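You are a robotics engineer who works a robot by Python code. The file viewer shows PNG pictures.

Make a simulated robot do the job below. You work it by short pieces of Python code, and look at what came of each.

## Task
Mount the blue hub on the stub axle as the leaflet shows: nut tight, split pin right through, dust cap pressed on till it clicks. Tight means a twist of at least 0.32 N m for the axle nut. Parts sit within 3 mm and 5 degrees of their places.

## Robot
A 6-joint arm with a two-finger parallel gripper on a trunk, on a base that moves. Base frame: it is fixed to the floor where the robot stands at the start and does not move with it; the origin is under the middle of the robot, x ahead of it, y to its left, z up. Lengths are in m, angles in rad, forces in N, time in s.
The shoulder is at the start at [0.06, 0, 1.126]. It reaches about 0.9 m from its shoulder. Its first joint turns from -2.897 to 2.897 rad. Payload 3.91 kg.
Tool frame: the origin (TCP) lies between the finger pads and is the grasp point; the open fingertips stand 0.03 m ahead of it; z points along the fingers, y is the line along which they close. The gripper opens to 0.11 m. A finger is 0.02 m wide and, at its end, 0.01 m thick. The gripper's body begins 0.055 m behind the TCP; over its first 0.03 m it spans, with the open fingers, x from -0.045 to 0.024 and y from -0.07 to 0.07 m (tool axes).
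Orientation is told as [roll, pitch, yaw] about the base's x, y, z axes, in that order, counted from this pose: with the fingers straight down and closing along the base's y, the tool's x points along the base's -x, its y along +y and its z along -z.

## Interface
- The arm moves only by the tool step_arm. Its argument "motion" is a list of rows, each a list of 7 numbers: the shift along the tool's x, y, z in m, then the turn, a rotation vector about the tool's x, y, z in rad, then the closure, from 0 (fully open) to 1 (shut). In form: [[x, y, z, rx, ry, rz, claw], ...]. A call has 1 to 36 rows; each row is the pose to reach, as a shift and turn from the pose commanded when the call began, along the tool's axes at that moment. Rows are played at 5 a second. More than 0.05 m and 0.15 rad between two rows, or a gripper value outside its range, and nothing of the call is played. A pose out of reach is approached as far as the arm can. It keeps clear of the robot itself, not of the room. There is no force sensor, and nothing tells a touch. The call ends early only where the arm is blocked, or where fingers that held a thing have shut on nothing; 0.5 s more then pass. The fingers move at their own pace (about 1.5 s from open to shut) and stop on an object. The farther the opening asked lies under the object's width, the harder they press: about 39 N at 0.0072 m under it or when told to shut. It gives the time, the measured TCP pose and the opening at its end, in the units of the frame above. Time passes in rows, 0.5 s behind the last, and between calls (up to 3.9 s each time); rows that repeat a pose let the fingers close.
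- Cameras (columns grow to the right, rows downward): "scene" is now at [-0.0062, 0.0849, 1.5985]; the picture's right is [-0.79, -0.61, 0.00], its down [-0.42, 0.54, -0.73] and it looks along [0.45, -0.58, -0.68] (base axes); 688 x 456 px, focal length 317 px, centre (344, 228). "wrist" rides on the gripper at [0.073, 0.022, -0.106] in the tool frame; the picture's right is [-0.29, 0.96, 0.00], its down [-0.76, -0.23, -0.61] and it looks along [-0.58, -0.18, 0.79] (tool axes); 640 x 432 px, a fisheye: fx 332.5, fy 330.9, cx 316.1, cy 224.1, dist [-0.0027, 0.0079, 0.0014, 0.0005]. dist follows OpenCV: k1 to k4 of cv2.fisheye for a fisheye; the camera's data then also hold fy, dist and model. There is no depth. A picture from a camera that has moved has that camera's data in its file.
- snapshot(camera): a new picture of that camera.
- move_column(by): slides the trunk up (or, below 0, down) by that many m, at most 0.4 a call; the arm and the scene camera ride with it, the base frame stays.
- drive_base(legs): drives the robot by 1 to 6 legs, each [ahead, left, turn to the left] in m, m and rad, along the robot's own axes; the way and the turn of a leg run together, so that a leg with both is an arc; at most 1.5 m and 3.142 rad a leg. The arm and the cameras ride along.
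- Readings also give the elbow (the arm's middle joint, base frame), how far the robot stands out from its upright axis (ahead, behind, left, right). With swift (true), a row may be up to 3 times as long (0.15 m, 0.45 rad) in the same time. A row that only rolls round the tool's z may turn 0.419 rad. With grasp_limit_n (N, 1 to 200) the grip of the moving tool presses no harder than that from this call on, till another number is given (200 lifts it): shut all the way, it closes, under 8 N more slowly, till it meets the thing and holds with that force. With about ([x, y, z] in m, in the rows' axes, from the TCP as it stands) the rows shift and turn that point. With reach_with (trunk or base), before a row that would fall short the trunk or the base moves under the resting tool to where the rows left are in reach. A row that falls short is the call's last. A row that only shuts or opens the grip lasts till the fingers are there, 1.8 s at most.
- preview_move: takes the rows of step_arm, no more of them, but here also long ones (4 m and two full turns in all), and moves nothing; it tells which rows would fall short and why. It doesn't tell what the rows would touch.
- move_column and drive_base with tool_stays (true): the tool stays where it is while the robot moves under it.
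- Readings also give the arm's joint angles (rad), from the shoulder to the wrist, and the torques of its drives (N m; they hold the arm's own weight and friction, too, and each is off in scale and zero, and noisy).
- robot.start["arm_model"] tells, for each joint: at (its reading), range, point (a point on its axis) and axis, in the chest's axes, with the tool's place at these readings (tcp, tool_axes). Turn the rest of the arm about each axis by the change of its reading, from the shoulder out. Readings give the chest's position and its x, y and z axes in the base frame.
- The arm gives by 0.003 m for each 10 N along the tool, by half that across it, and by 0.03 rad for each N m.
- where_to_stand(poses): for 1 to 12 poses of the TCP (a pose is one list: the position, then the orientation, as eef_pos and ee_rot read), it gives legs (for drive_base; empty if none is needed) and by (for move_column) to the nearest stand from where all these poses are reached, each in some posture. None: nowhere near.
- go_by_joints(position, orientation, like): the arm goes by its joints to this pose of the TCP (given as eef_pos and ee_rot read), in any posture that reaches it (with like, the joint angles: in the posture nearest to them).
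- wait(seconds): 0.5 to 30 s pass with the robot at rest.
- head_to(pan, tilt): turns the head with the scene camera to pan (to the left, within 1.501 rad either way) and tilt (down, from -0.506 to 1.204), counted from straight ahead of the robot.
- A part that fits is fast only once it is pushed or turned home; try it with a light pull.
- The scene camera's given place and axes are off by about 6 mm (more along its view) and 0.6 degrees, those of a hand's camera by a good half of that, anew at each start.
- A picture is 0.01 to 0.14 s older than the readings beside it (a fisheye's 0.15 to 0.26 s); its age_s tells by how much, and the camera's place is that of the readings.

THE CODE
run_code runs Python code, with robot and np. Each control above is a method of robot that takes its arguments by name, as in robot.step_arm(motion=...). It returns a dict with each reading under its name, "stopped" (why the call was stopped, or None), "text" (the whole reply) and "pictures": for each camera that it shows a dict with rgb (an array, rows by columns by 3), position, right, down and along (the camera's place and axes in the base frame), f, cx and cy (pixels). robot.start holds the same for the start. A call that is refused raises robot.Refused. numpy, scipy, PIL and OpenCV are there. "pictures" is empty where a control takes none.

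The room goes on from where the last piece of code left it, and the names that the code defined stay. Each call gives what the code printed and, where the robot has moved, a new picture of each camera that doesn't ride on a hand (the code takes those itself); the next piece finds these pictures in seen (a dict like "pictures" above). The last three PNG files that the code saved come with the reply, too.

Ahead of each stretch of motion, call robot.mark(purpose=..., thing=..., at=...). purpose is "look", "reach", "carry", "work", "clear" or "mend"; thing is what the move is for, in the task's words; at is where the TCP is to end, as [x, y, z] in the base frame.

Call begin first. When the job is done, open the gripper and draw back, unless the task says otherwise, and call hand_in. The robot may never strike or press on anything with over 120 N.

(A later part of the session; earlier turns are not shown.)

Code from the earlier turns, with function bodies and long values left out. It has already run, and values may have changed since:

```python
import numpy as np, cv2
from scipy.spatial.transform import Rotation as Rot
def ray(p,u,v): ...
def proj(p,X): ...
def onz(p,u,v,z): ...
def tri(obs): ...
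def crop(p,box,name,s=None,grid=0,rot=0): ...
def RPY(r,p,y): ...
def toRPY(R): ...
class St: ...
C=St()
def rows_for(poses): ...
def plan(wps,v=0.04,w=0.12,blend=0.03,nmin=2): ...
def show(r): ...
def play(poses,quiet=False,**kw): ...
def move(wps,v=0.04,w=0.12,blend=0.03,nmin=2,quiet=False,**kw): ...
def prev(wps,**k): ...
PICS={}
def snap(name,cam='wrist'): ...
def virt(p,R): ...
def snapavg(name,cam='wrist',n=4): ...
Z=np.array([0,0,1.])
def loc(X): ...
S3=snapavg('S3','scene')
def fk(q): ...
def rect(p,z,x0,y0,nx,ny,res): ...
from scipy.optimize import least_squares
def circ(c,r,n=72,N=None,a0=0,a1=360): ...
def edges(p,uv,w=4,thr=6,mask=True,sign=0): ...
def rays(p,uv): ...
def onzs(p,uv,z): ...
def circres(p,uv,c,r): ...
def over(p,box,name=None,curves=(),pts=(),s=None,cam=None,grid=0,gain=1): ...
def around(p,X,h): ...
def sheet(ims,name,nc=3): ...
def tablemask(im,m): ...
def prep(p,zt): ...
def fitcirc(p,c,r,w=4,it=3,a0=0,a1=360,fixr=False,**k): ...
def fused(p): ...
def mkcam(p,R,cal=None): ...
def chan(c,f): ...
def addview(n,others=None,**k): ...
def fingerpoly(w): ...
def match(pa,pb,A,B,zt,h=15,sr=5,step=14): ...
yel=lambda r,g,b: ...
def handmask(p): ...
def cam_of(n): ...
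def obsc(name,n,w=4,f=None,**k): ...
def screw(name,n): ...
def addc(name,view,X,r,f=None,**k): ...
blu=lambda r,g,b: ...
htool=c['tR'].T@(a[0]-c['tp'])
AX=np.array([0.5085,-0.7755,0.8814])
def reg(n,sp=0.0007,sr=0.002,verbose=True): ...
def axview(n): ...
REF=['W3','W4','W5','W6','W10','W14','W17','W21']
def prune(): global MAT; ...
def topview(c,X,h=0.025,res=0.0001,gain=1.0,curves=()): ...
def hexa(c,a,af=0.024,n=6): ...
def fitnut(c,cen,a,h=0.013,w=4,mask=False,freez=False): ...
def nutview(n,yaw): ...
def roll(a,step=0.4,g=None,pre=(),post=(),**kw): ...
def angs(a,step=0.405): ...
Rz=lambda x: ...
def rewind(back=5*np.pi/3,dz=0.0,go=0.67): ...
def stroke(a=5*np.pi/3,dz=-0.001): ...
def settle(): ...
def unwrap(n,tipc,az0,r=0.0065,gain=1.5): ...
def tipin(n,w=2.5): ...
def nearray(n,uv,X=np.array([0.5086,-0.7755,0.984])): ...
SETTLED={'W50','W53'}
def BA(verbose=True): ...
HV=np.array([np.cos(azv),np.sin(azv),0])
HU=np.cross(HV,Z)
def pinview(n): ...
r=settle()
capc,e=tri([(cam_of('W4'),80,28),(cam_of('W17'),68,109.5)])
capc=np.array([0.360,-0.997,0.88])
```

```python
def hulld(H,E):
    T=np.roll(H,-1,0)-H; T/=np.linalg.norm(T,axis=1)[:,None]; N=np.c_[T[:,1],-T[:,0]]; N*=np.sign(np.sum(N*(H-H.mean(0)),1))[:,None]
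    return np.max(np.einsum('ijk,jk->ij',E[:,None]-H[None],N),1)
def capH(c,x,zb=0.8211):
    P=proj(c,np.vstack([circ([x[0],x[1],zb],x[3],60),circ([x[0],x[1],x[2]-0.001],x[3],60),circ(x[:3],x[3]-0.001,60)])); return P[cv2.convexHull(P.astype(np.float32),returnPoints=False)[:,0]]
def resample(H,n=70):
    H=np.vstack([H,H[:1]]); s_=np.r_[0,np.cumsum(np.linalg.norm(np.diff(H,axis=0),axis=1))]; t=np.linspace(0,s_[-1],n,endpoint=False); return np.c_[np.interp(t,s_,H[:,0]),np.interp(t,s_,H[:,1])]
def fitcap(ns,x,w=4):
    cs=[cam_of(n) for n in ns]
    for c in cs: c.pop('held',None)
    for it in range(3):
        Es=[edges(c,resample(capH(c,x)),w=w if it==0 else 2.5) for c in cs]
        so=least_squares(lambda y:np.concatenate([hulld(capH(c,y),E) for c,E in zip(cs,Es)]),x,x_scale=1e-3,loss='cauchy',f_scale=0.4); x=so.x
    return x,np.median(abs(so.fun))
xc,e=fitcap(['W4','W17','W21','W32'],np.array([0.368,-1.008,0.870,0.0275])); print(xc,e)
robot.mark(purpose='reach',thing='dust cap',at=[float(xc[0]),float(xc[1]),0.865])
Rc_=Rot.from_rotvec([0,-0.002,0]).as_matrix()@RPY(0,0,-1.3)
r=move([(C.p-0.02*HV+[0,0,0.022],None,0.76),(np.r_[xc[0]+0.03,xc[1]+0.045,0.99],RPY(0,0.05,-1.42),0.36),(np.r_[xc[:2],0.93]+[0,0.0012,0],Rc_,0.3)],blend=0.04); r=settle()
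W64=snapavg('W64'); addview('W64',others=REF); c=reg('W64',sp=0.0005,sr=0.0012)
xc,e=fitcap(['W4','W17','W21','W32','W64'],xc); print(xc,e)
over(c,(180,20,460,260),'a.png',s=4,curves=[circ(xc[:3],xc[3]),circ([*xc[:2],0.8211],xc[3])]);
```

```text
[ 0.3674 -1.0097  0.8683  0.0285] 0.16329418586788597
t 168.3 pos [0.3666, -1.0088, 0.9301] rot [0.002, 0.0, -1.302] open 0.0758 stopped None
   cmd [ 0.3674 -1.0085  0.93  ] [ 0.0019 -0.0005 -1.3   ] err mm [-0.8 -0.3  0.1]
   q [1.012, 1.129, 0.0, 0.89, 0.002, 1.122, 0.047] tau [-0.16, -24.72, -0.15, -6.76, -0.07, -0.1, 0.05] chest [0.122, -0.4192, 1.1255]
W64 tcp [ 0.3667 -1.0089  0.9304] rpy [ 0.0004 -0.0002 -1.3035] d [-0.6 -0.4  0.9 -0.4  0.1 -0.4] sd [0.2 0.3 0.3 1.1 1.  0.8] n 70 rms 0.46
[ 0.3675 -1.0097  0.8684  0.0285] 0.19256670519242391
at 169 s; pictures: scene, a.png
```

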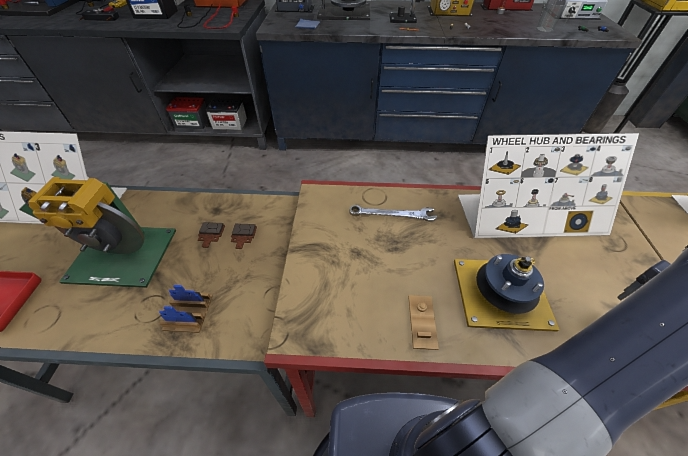

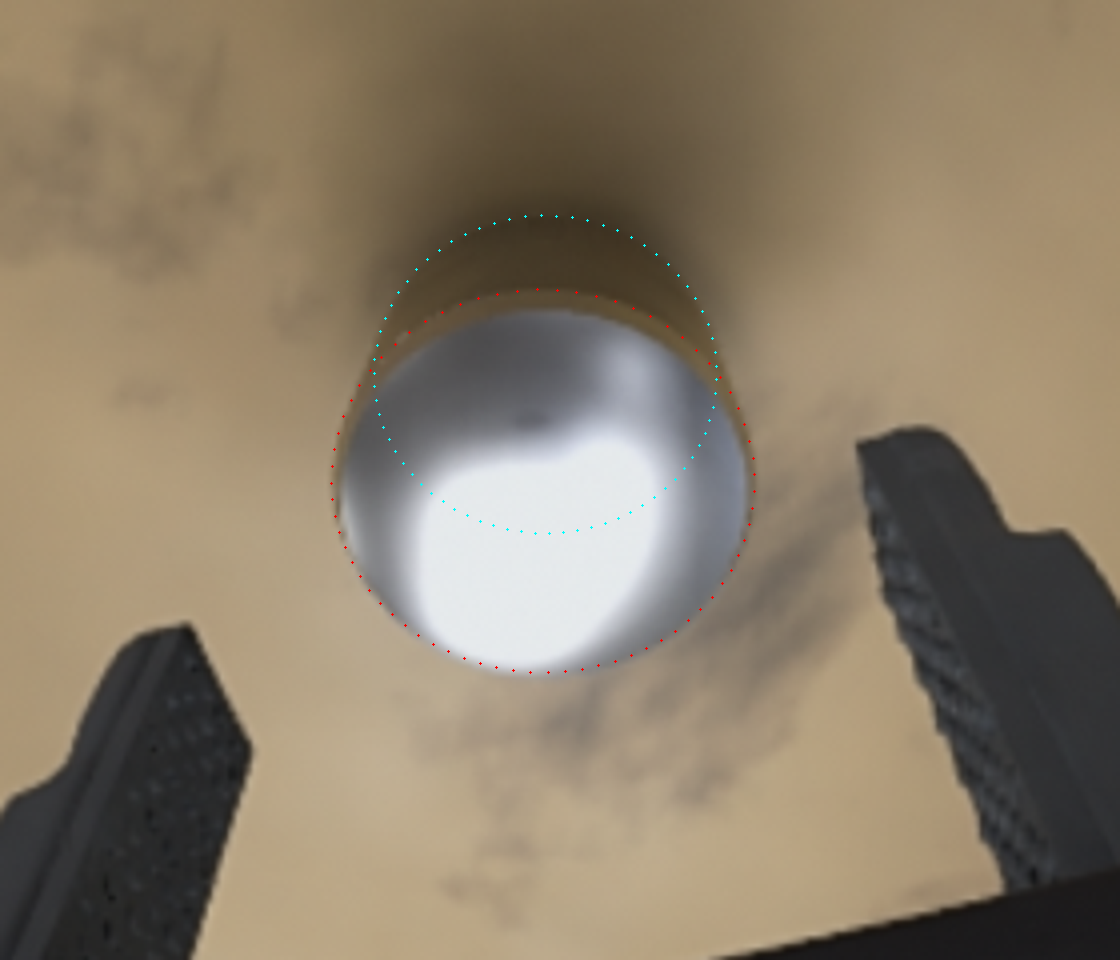

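```python
c19=cam_of('W19'); hc19=c19['tp']+c19['tR']@htool
for uv,rr in(((313,150.2),0.0253),((313,140.2),0.0253),((313,131.3),0.029)):
    zs=np.arange(0.92,0.96,0.0001); ds=[abs(np.linalg.norm((onz(c19,*uv,z)-hc19)[:2])-rr) for z in zs]; print(uv,zs[np.argmin(ds)]-hc19[2])
err=c['tp']-W64['cp']; pg=np.r_[xc[:2],0.863]-err
r=move([(pg,None,0.36)],v=0.025,quiet=True)
r=play([(pg,C.R,1.0)],grasp_limit_n=200)
W65=snapavg('W65'); addview('W65',others=REF+['W64']); c=reg('W65',sp=0.0005,sr=0.0012)
over(c,(200,60,440,280),'b.png',s=4,curves=[circ(xc[:3],xc[3]),circ([*xc[:2],0.8211],xc[3])]);
cb=c['tR'].T@(np.r_[xc[:2],0.8211]-c['tp']); cN=c['tR'].T@Z; print(cb,cN)
assert 0.053<r['opening']<0.059
Rk=Rot.from_rotvec([0.002,-0.002,0]).as_matrix()@RPY(0,0,-1.0)
pa=np.array([0.5088,-0.7742,0.984+0.008+0.042])
robot.mark(purpose='carry',thing='dust cap',at=[0.508,-0.775,0.99])
r=move([(C.p+[0,0,0.11],None,None),(pa+[-0.05,-0.085,0.024],RPY(0,0,-1.08),None),(pa+[0,0,0.022],Rk,None),(pa,Rk,None)],blend=0.08); r=settle()
def capview(n,box=(200,40,440,280)):
    p=snapavg(n); c=cam_of(n); p['held']=cv2.convexHull(proj(c,np.vstack([circ([*AX[:2],0.91],0.078,24),circ(c['tp']+[0,0,0.008],0.033,12)])).astype(np.int32))[:,0]
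    SETTLED.add(n); addview(n,others=REF+['W50']); c=reg(n,sp=0.0005,sr=0.0012)
    B=c['tp']+c['tR']@cb; N=c['tR']@cN; print('cap base',B,'normal',N)
    over(c,box,'a.png',s=4,gain=1.3,curves=[circ(B,xc[3],N=N),circ(B+0.0473*N,xc[3],N=N),circ([0.5085,-0.7754,0.9487],0.0253)])
    return c
c=capview('W66')
```

```text
(313, 150.2) -2.014338935496518e-05
(313, 140.2) -0.00842014338935404
(313, 131.3) -0.007720143389354117
t 171.5 pos [0.3663, -1.012, 0.8623] rot [-0.003, 0.003, -1.303] open 0.0559 stopped None
   cmd [ 0.3683 -1.0093  0.8626] [ 0.0019 -0.0005 -1.3   ] err mm [-2.  -2.7 -0.3]
   q [1.012, 1.253, 0.0, 0.862, -0.002, 1.028, 0.049] tau [0.46, -24.86, -0.32, -6.92, 0.0, 0.04, -0.01] chest [0.1221, -0.4193, 1.1255]
W65 tcp [ 0.3668 -1.0113  0.8626] rpy [-0.0021  0.0029 -1.304 ] d [0. 0. 0. 0. 0. 0.] sd [0.5 0.5 0.5 1.2 1.2 1.2] n 6 rms 0.0
[0.0012 0.0012 0.0415] [ 0.0029 -0.0021 -1.    ]
t 174.5 pos [0.5071, -0.7752, 1.0347] rot [0.002, 0.006, -1.003] open 0.0559 stopped None
   cmd [ 0.5088 -0.7742  1.034 ] [ 0.0028  0.0006 -1.    ] err mm [-1.7 -1.   0.7]
   q [0.564, 0.656, 0.0, 1.433, 0.003, 1.058, 0.192] tau [0.25, -18.61, -0.26, -6.65, 0.06, -0.06, -0.01] chest [0.122, -0.4175, 1.1261]
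W66 tcp [ 0.5075 -0.775   1.0352] rpy [ 0.0034  0.0053 -1.0019] d [ 0.1  0.6 -0.4  1.2 -0.8  0.1] sd [0.3 0.3 0.1 1.1 0.8 0.4] n 324 rms 0.26
cap base [ 0.5079 -0.7731  0.9938] normal [-0.0033 -0.0049  1.    ]
at 175 s; pictures: scene, b.png, a.png
```

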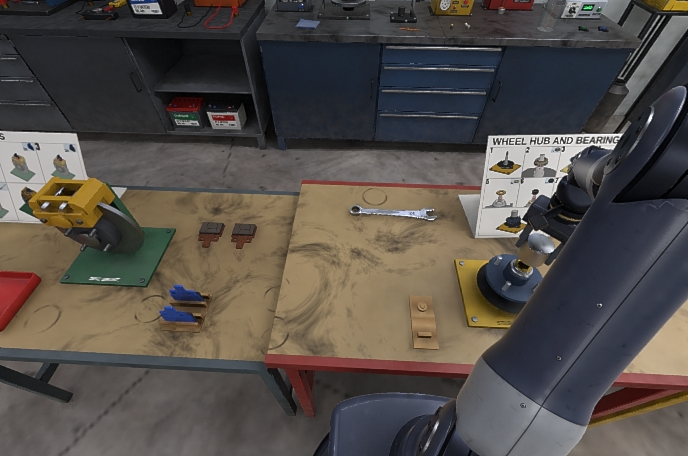

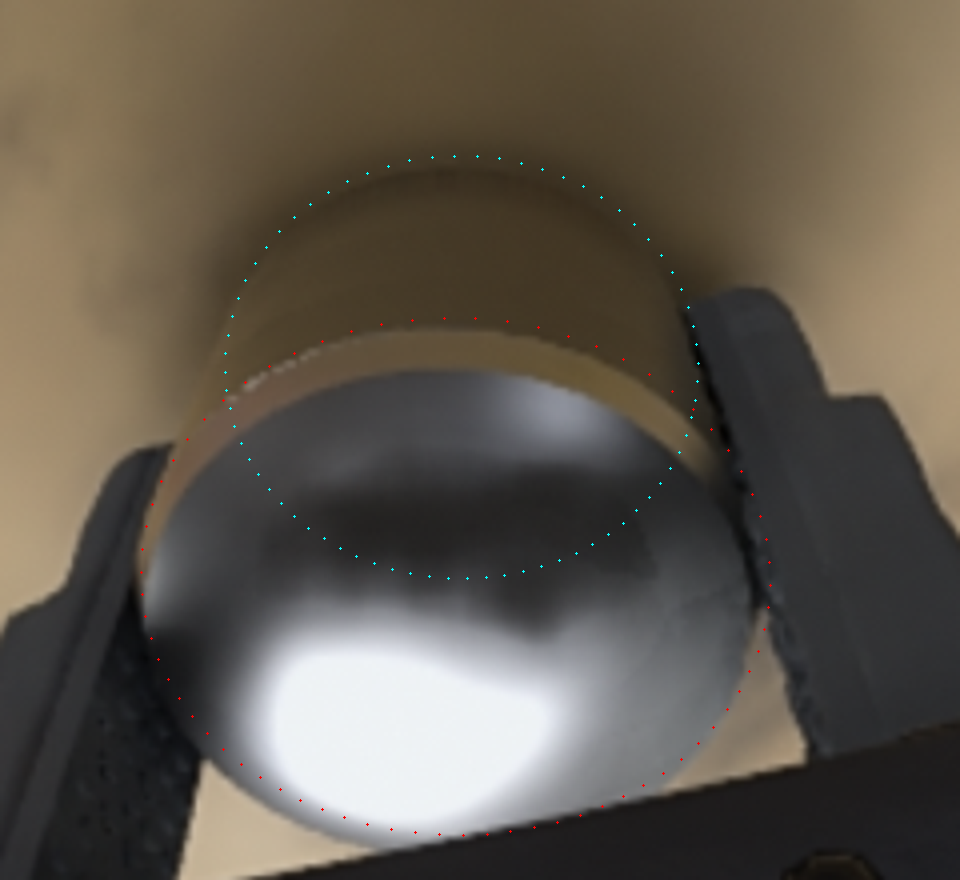

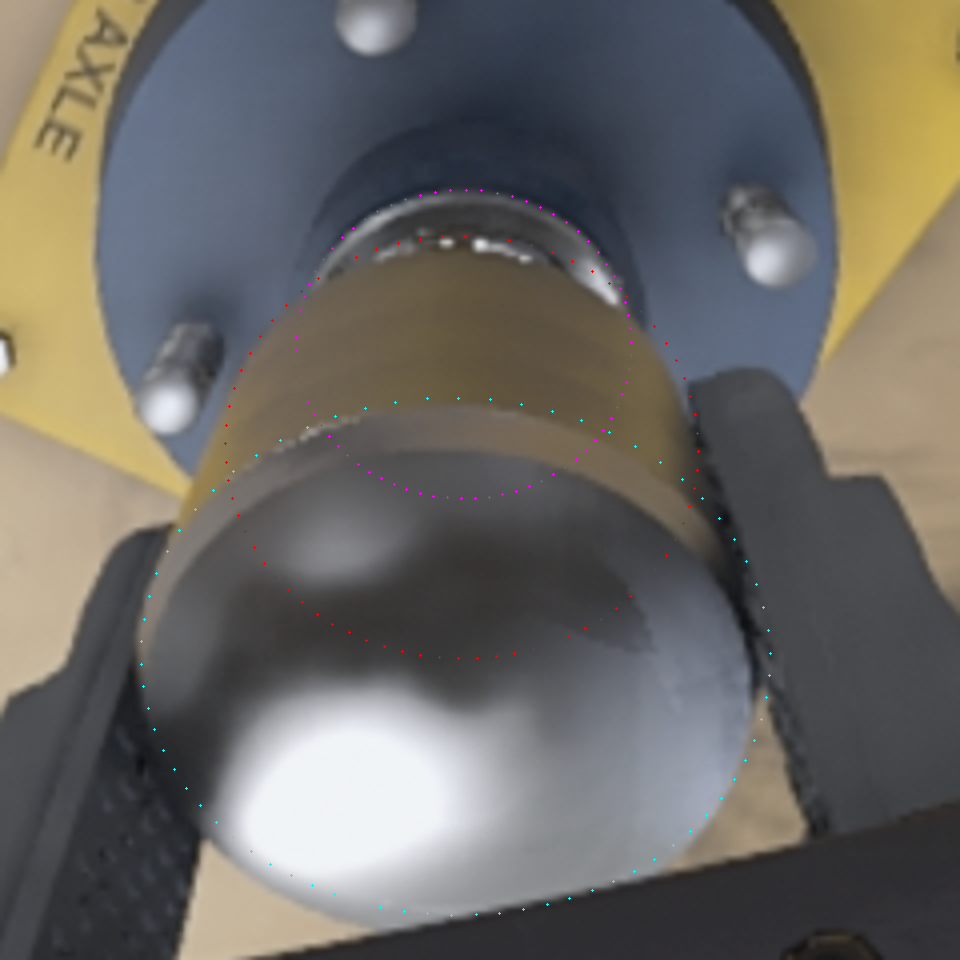

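```python
def refit_cap(c,cb):
    for it in range(3):
        def H(y):
            B=c['tp']+c['tR']@np.r_[y,cb[2]]; N=c['tR']@cN
            P=proj(c,np.vstack([circ(B,0.0285,120,N=N),circ(B+0.044*N,0.0285,120,N=N)])); return P[cv2.convexHull(P.astype(np.float32),returnPoints=False)[:,0]]
        uv=resample(H(cb[:2]),200); E=edges(c,uv,w=3.5 if it==0 else 2,mask=False,thr=4); E=E[(E[:,1]<130)|((E[:,0]<300)&(E[:,1]<158))]
        so=least_squares(lambda y:hulld(H(y),E),cb[:2],x_scale=1e-3,loss='cauchy',f_scale=0.3); cb=np.r_[so.x,cb[2]]
    print('cb',cb,len(E),np.median(abs(so.fun))); return cb,E
cN=np.array([0.002,0,-1.]); cN/=np.linalg.norm(cN)
cb,E=refit_cap(c,np.array([0.0003,0.0001,0.0415]))
hr=fitcirc(c,[0.5085,-0.7754,0.9487],0.0253,mask=False,w=2.5,a0=55,a1=160,fixr=True); print('hub ring',hr[:2])
hf=fitcirc(cam_of('W58'),[0.5085,-0.7754,0.9487],0.0253,mask=False,w=2.5,a0=-30,a1=190); print('hub ring from above',hf[:2])
hf=fitcirc(cam_of('W57'),[0.5085,-0.7754,0.9487],0.0253,mask=False,w=2.5); print('hub ring from above',hf[:2])
B=c['tp']+c['tR']@cb; N=c['tR']@cN; print(B,N)
over(c,(230,60,400,190),'a.png',s=7,gain=1.3,curves=[circ(B,0.0285,N=N),circ(hr[0],0.0253)],pts=[E]);
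```

```text
cb [0.     0.     0.0415] 51 0.2592048009776611
hub ring (array([ 0.5088, -0.7756,  0.9487]), 0.0253)
hub ring from above (array([ 0.5083, -0.776 ,  0.9487]), np.float64(0.02463565824568714))
hub ring from above (array([ 0.5089, -0.7764,  0.9487]), np.float64(0.025266343208226957))
[ 0.5075 -0.7747  0.9937] [-0.0011 -0.0046  1.    ]
at 175 s; pictures: a.png
```

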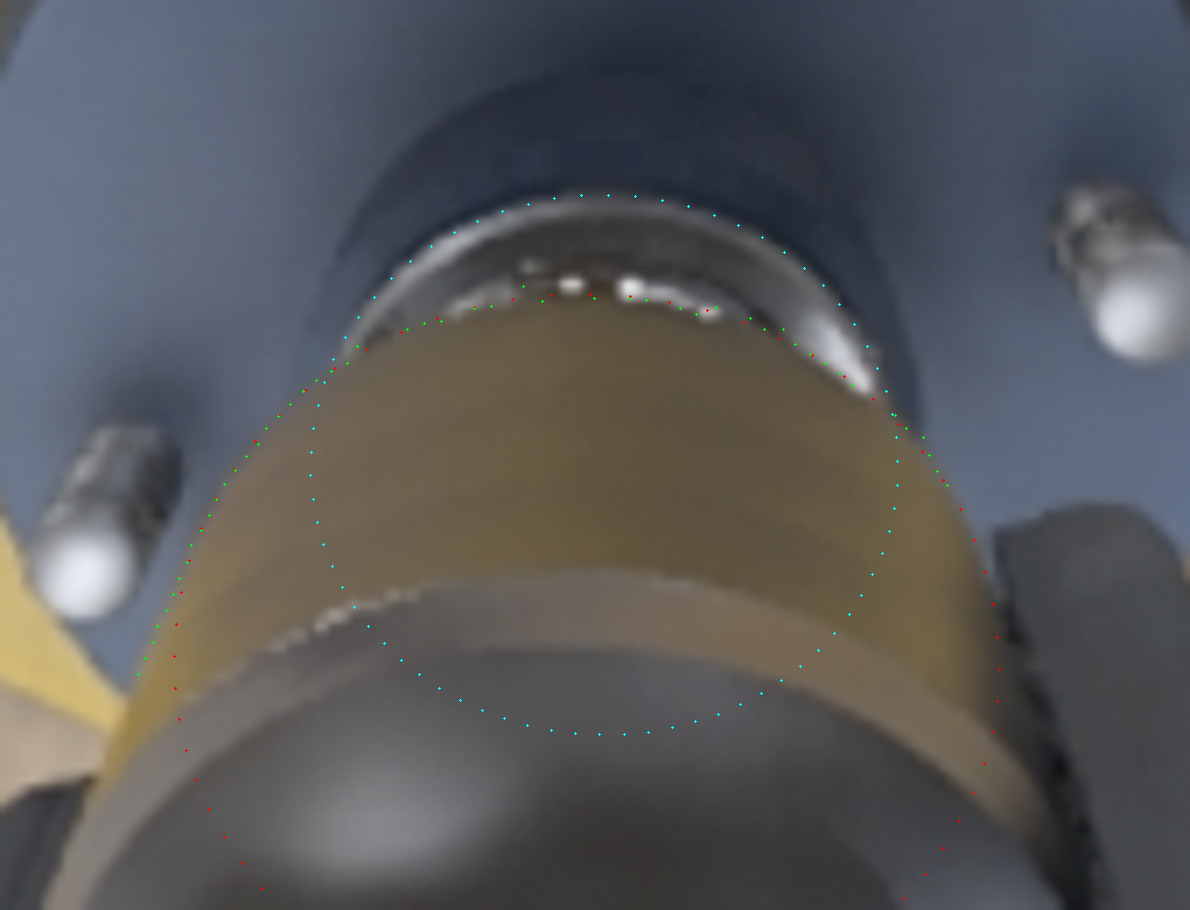

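```python
HC=np.array([0.5088,-0.7758,0.9487])
dR=Rot.from_rotvec(np.cross(N,Z)*0.8).as_matrix()
d=np.r_[HC[:2],0.9525]-(c['tp']+dR@c['tR']@cb)
r=move([(C.p+[d[0],d[1],-0.005],dR@C.R,None),(C.p+d,None,None)],v=0.009); r=settle()
c=capview('W67'); cb,E=refit_cap(c,cb); print(c['tp']+c['tR']@cb)
```

```text
t 176.9 pos [0.5092, -0.7763, 0.9934] rot [-0.005, -0.001, -1.002] open 0.0559 stopped None
   cmd [ 0.5101 -0.7751  0.9928] [ 0.0001 -0.002  -1.    ] err mm [-0.9 -1.2  0.6]
   q [0.559, 0.728, 0.0, 1.459, -0.005, 0.955, 0.201] tau [-0.38, -19.14, -0.3, -5.93, 0.02, -0.06, 0.05] chest [0.122, -0.4175, 1.126]
W67 tcp [ 0.5091 -0.7757  0.9937] rpy [-0.0034  0.0001 -1.002 ] d [-0.1  0.2  0.1  0.8 -1.1  0.2] sd [0.2 0.2 0.1 1.  0.8 0.4] n 310 rms 0.3
cap base [ 0.509  -0.7757  0.9522] normal [0.0018 0.0034 1.    ]
cb [0.0002 0.0001 0.0415] 58 0.19562810844695738
[ 0.5089 -0.7755  0.9522]
at 177 s; pictures: scene, a.png
```

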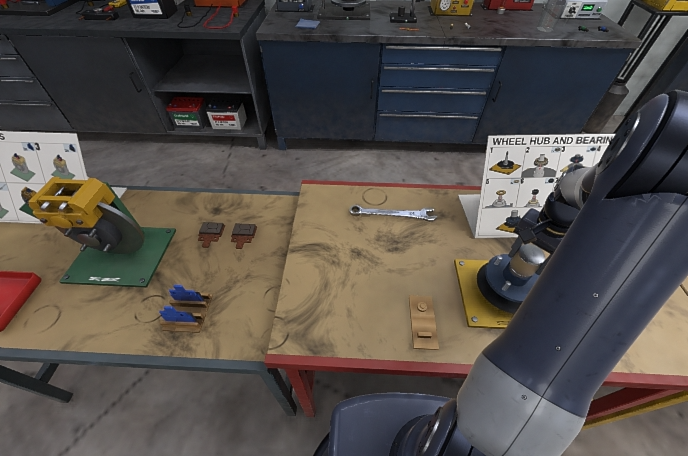

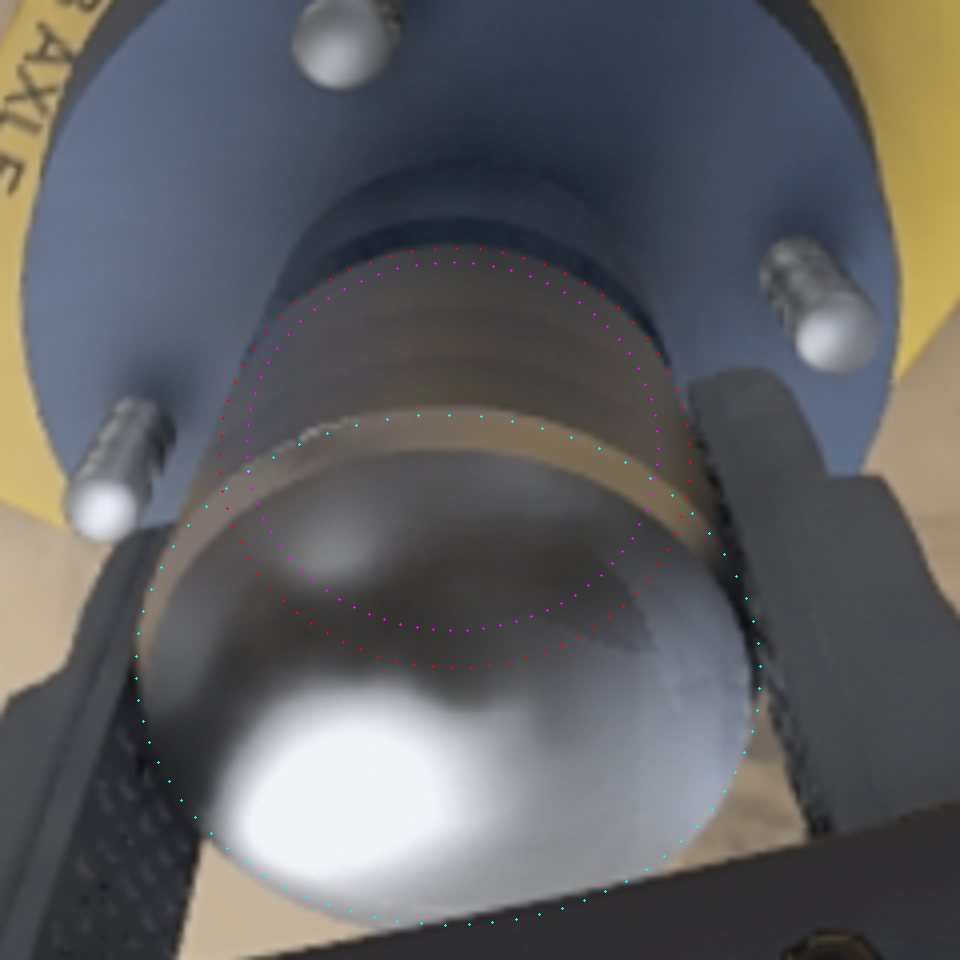

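```python
robot.mark(purpose='work',thing='dust cap',at=[0.509,-0.776,0.982])
r=move([(C.p+[-0.0001,-0.0002,-0.015],Rot.from_rotvec([0.002,-0.001,0]).as_matrix()@C.R,None)],v=0.003); r=settle()
c=capview('W68')
```

```text
t 179.0 pos [0.509, -0.7759, 0.9817] rot [-0.005, 0.001, -1.002] open 0.0559 stopped None
   cmd [ 0.51   -0.7753  0.9778] [ 0.002  -0.0009 -1.    ] err mm [-1.  -0.6  3.9]
   q [0.559, 0.752, 0.0, 1.463, -0.005, 0.929, 0.201] tau [0.33, -15.1, -0.19, -5.38, 0.19, -0.54, -0.01] chest [0.1215, -0.4172, 1.1262]
W68 tcp [ 0.5095 -0.7764  0.9814] rpy [-0.003   0.0016 -1.002 ] d [-0.   0.1 -0.3  0.6 -0.6  0.1] sd [0.2 0.2 0.1 1.  0.7 0.4] n 302 rms 0.27
cap base [ 0.5093 -0.7762  0.9399] normal [0.0023 0.0019 1.    ]
at 180 s; pictures: scene, a.png
```

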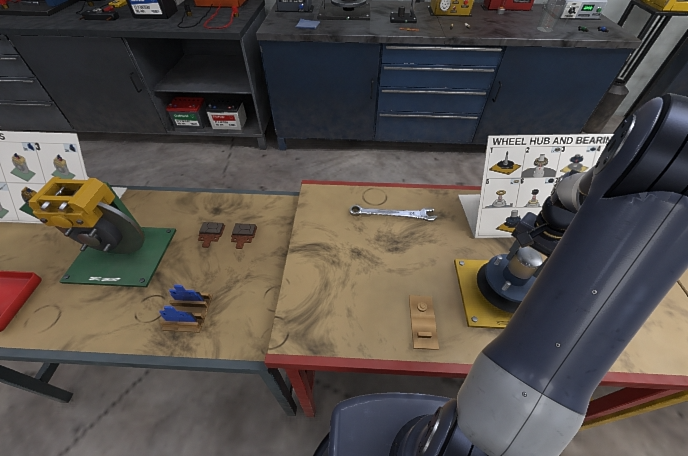

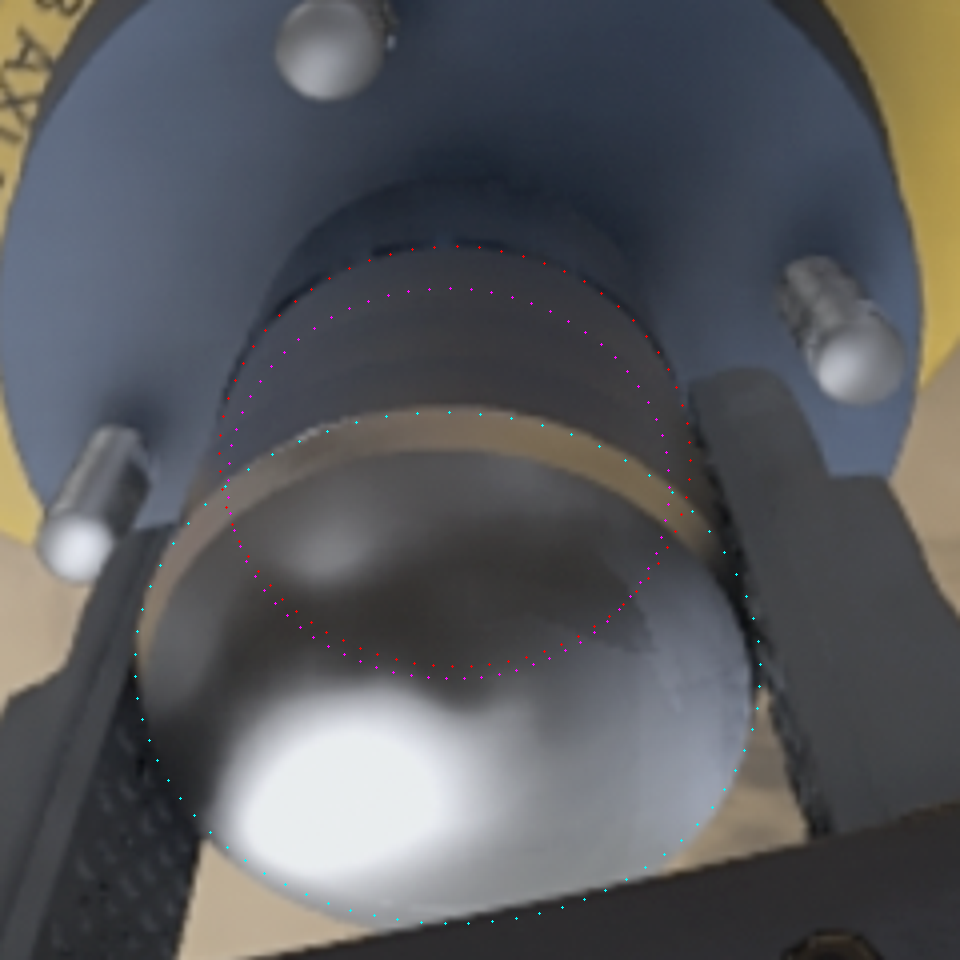

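```python
r=move([(C.p+[-0.0002,0,-0.010],None,None)],v=0.003)
if not r['stopped']:
    c=capview('W69')
    r=move([(C.p+[0,0,0.0165],None,None)],v=0.004); r=settle(); show(r)
    c=capview('W70')
    sheet([over(PICS[n],(250,70,380,170),s=4,gain=1.8,grid=10) for n in('W68','W69','W70')],'b.png')
```

```text
t 180.8 pos [0.5091, -0.7762, 0.9795] rot [-0.002, 0.0, -1.002] open 0.0559 stopped None
   cmd [ 0.5098 -0.7753  0.9678] [ 0.002  -0.0009 -1.    ] err mm [-0.7 -0.9 11.7]
   q [0.562, 0.757, 0.0, 1.463, 0.0, 0.923, 0.194] tau [1.1, -5.24, -0.16, 0.01, -0.09, -0.85, 0.05] chest [0.1195, -0.4166, 1.1268]
W69 tcp [ 0.5091 -0.7763  0.9803] rpy [-0.0002  0.0003 -1.0012] d [-0.5  0.5  0.1  1.1 -0.7 -0.5] sd [0.2 0.2 0.1 1.1 0.8 0.4] n 296 rms 0.29
cap base [ 0.509  -0.7761  0.9388] normal [-0.0008  0.0015  1.    ]
t 182.2 pos [0.5092, -0.7762, 0.9795] rot [-0.002, 0.0, -1.002] open 0.0557 stopped None
   cmd [ 0.5098 -0.7753  0.9843] [ 0.002  -0.0009 -1.    ] err mm [-0.6 -0.9 -4.8]
   q [0.56, 0.749, 0.0, 1.47, 0.0, 0.922, 0.194] tau [1.06, -25.38, -0.37, -9.1, -0.03, 0.13, 0.0] chest [0.1208, -0.4185, 1.1253]
t 182.7 pos [0.5092, -0.7762, 0.9795] rot [-0.002, 0.0, -1.002] open 0.0557 stopped None
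   cmd [ 0.5098 -0.7753  0.9843] [ 0.002  -0.0009 -1.    ] err mm [-0.6 -0.9 -4.8]
   q [0.562, 0.749, 0.0, 1.47, 0.0, 0.922, 0.194] tau [0.7, -24.88, -0.17, -10.41, -0.1, -0.07, 0.03] chest [0.1209, -0.4185, 1.1255]
W70 tcp [ 0.5092 -0.7764  0.9803] rpy [ 0.0001 -0.0004 -1.0006] d [ 0.   0.   0.2  0.4 -1.4  0.2] sd [0.2 0.2 0.1 1.  0.8 0.4] n 300 rms 0.27
cap base [ 0.5091 -0.7762  0.9388] normal [-0.0013  0.002   1.    ]
at 183 s; pictures: scene, a.png, b.png
```

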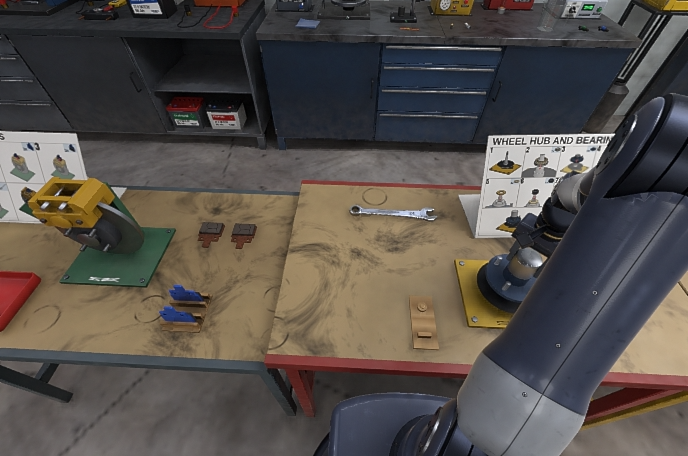

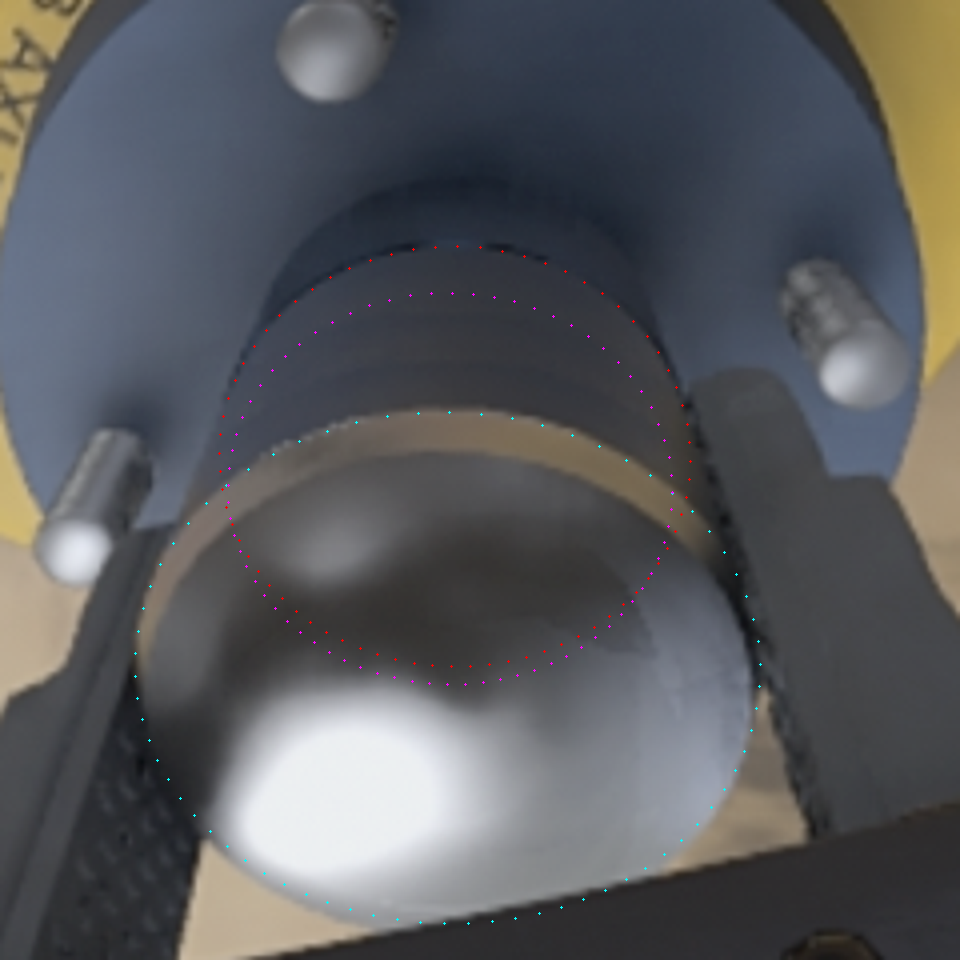

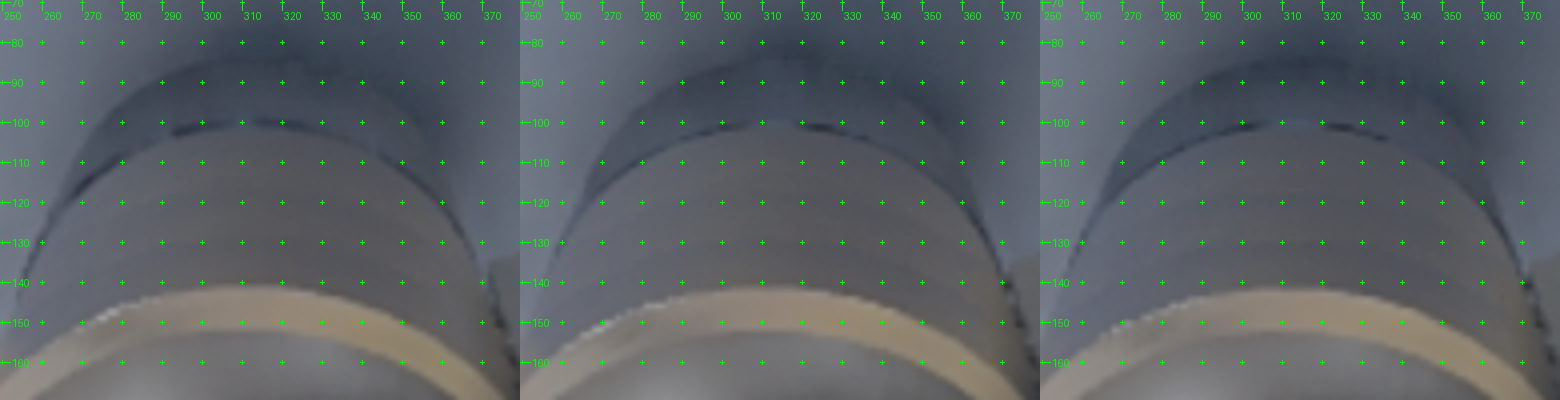

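```python
pe=np.array([0.44,-0.82,1.13])
robot.mark(purpose='clear',thing='dust cap',at=list(map(float,pe)))
p0=C.p+[0,0,-0.004]; Rk=C.R.copy(); C.g=0.33
ps=[(p0,Rk,0.33)]+plan([(p0+[0,0,0.085],None,0.15),(pe,RPY(0,0,-0.95),0.0)],blend=0.03)
r=play(ps); r=settle()
W71=snapavg('W71'); c=cam_of('W71'); S9=snapavg('S9','scene')
crop(W71,(0,0,640,432),'a.png',s=2); crop(S9,(440,200,600,345),'b.png',s=6)
sheet([over(S3,(0,100,688,400),s=2),over(S9,(0,100,688,400),s=2)],'c.png',1)
```

```text
t 184.8 pos [0.4399, -0.8201, 1.1327] rot [0.001, 0.005, -0.948] open 0.1084 stopped None
   cmd [ 0.44 -0.82  1.13] [ 0.    0.   -0.95] err mm [-0.1 -0.1  2.7]
   q [0.735, 0.513, 0.0, 1.332, 0.0, 1.302, -0.031] tau [-0.27, -15.61, -0.38, -7.48, -0.09, -0.05, 0.06] chest [0.1205, -0.4183, 1.1254]
at 185 s; pictures: scene, a.png, b.png, c.png
```

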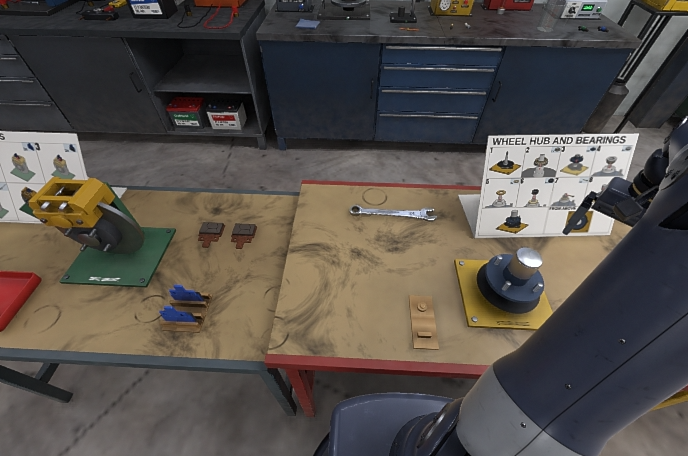

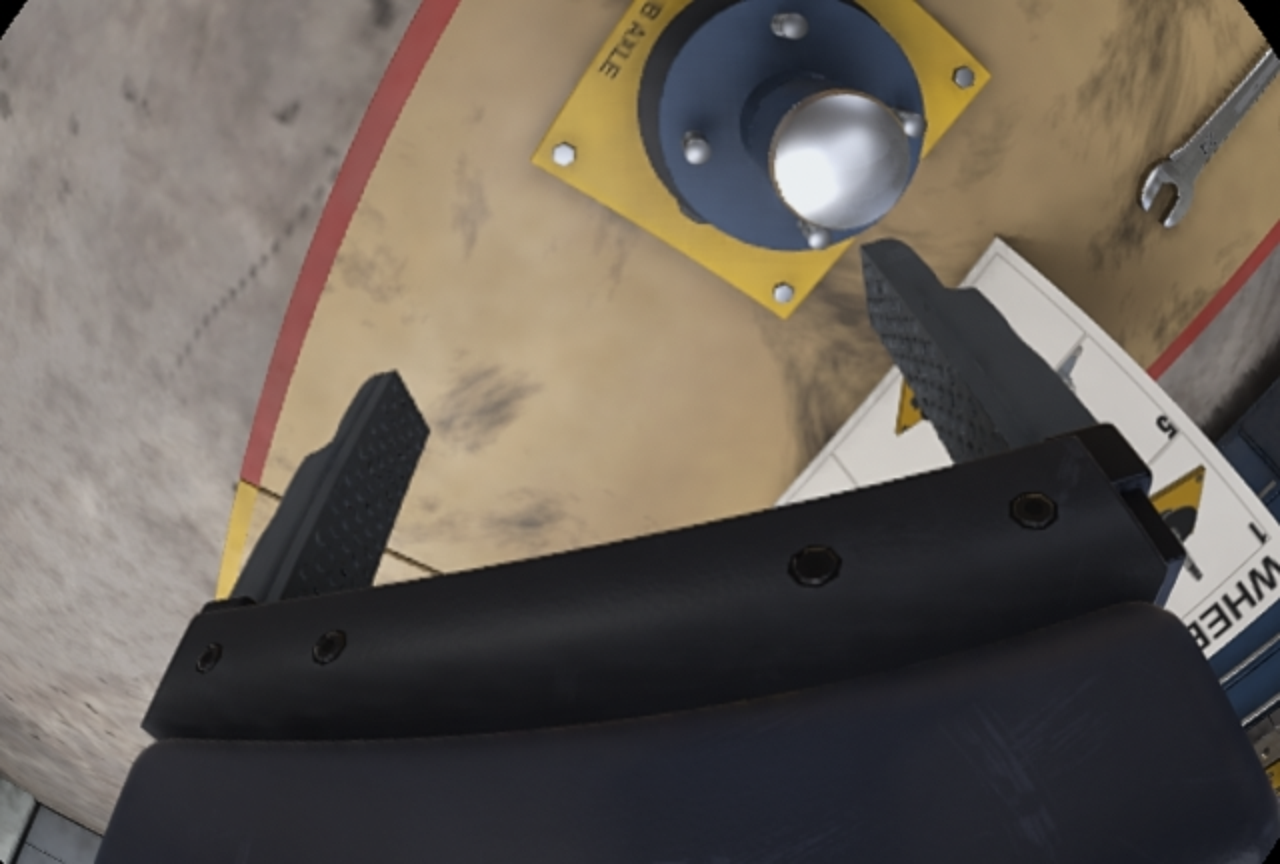

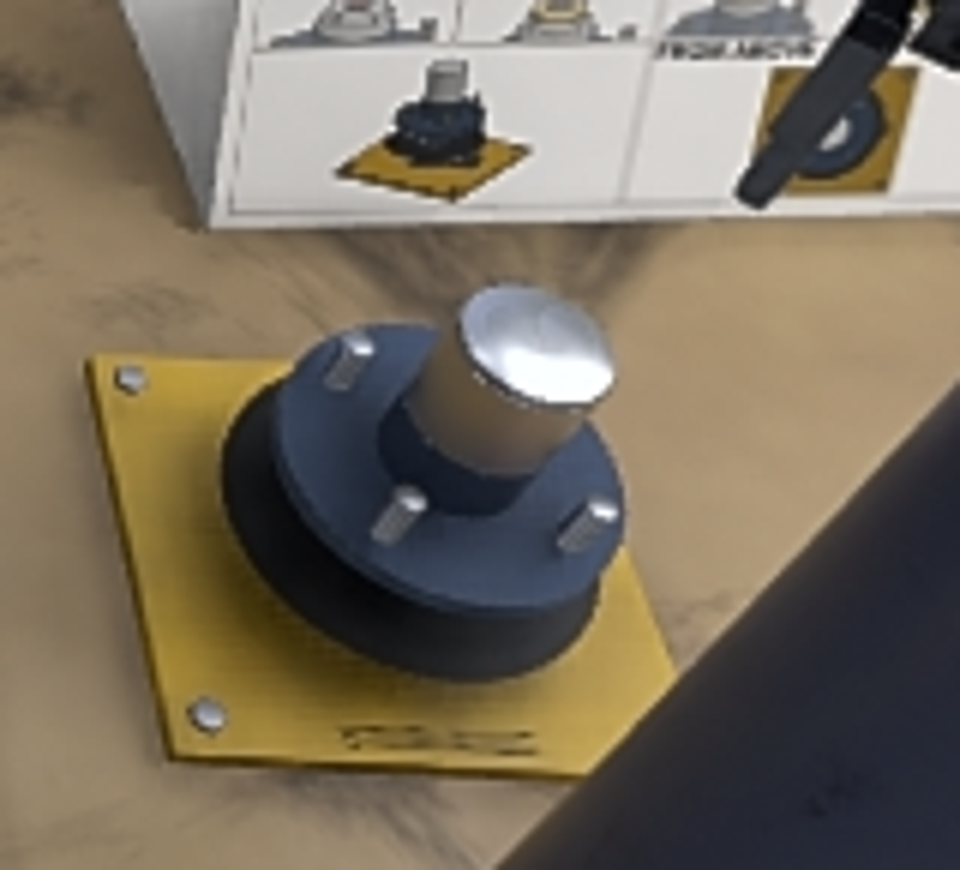

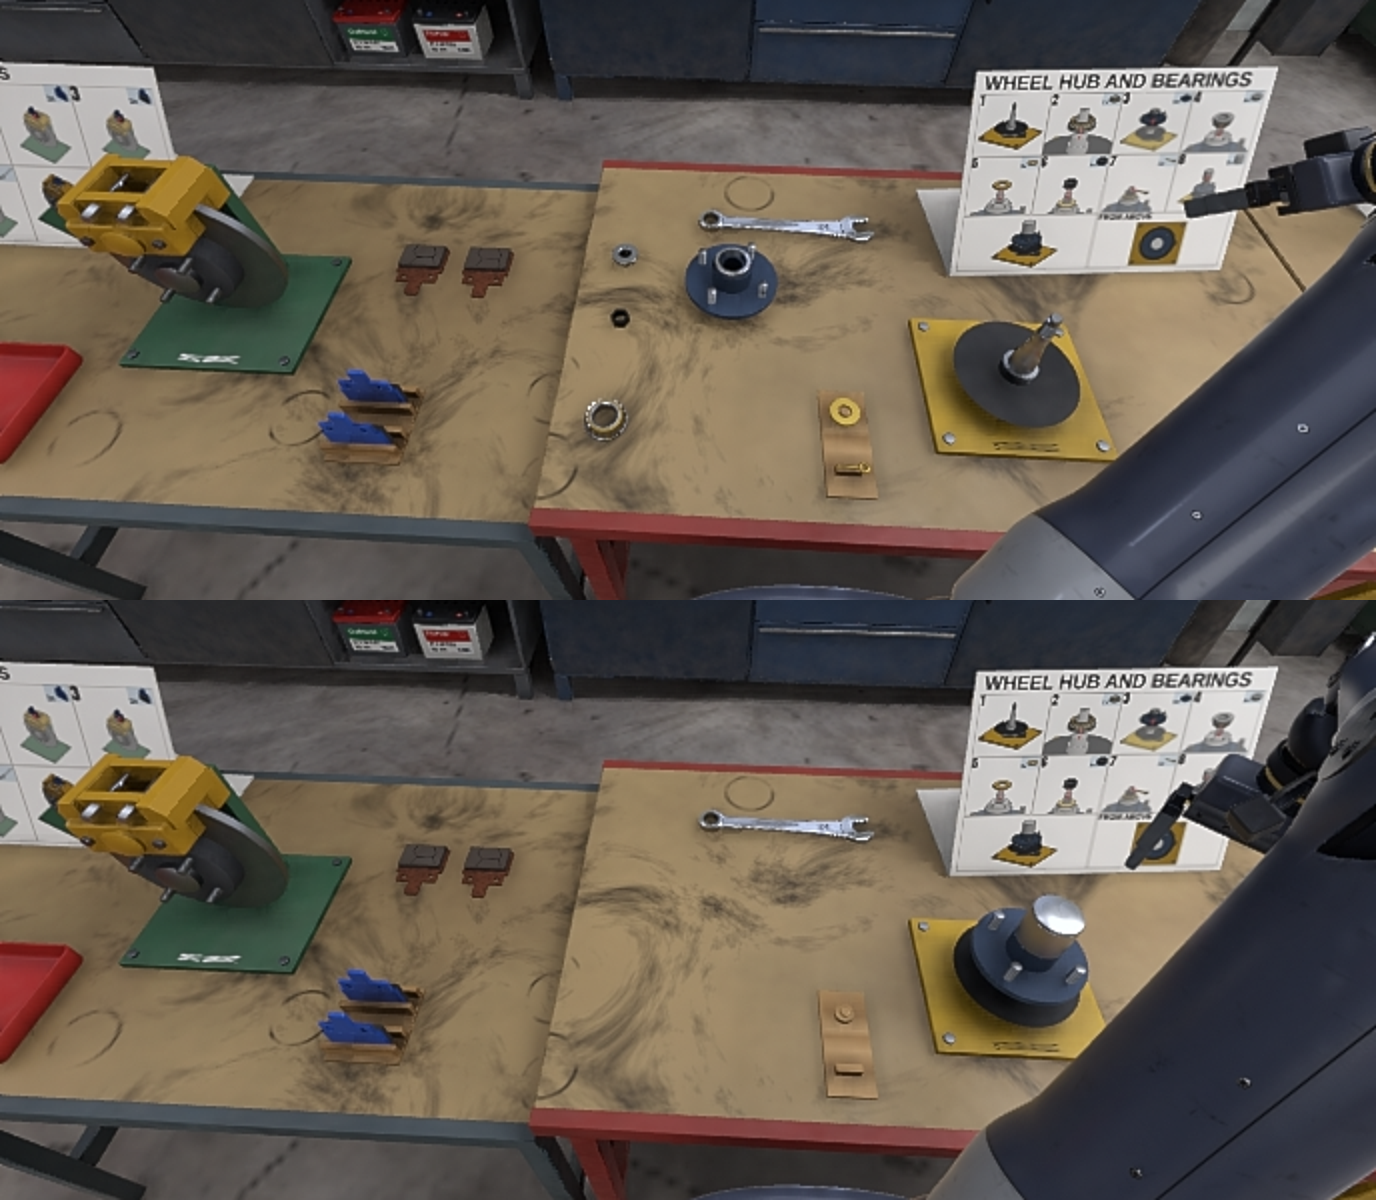

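Request:
hand_in()

```text
Handed in.
```

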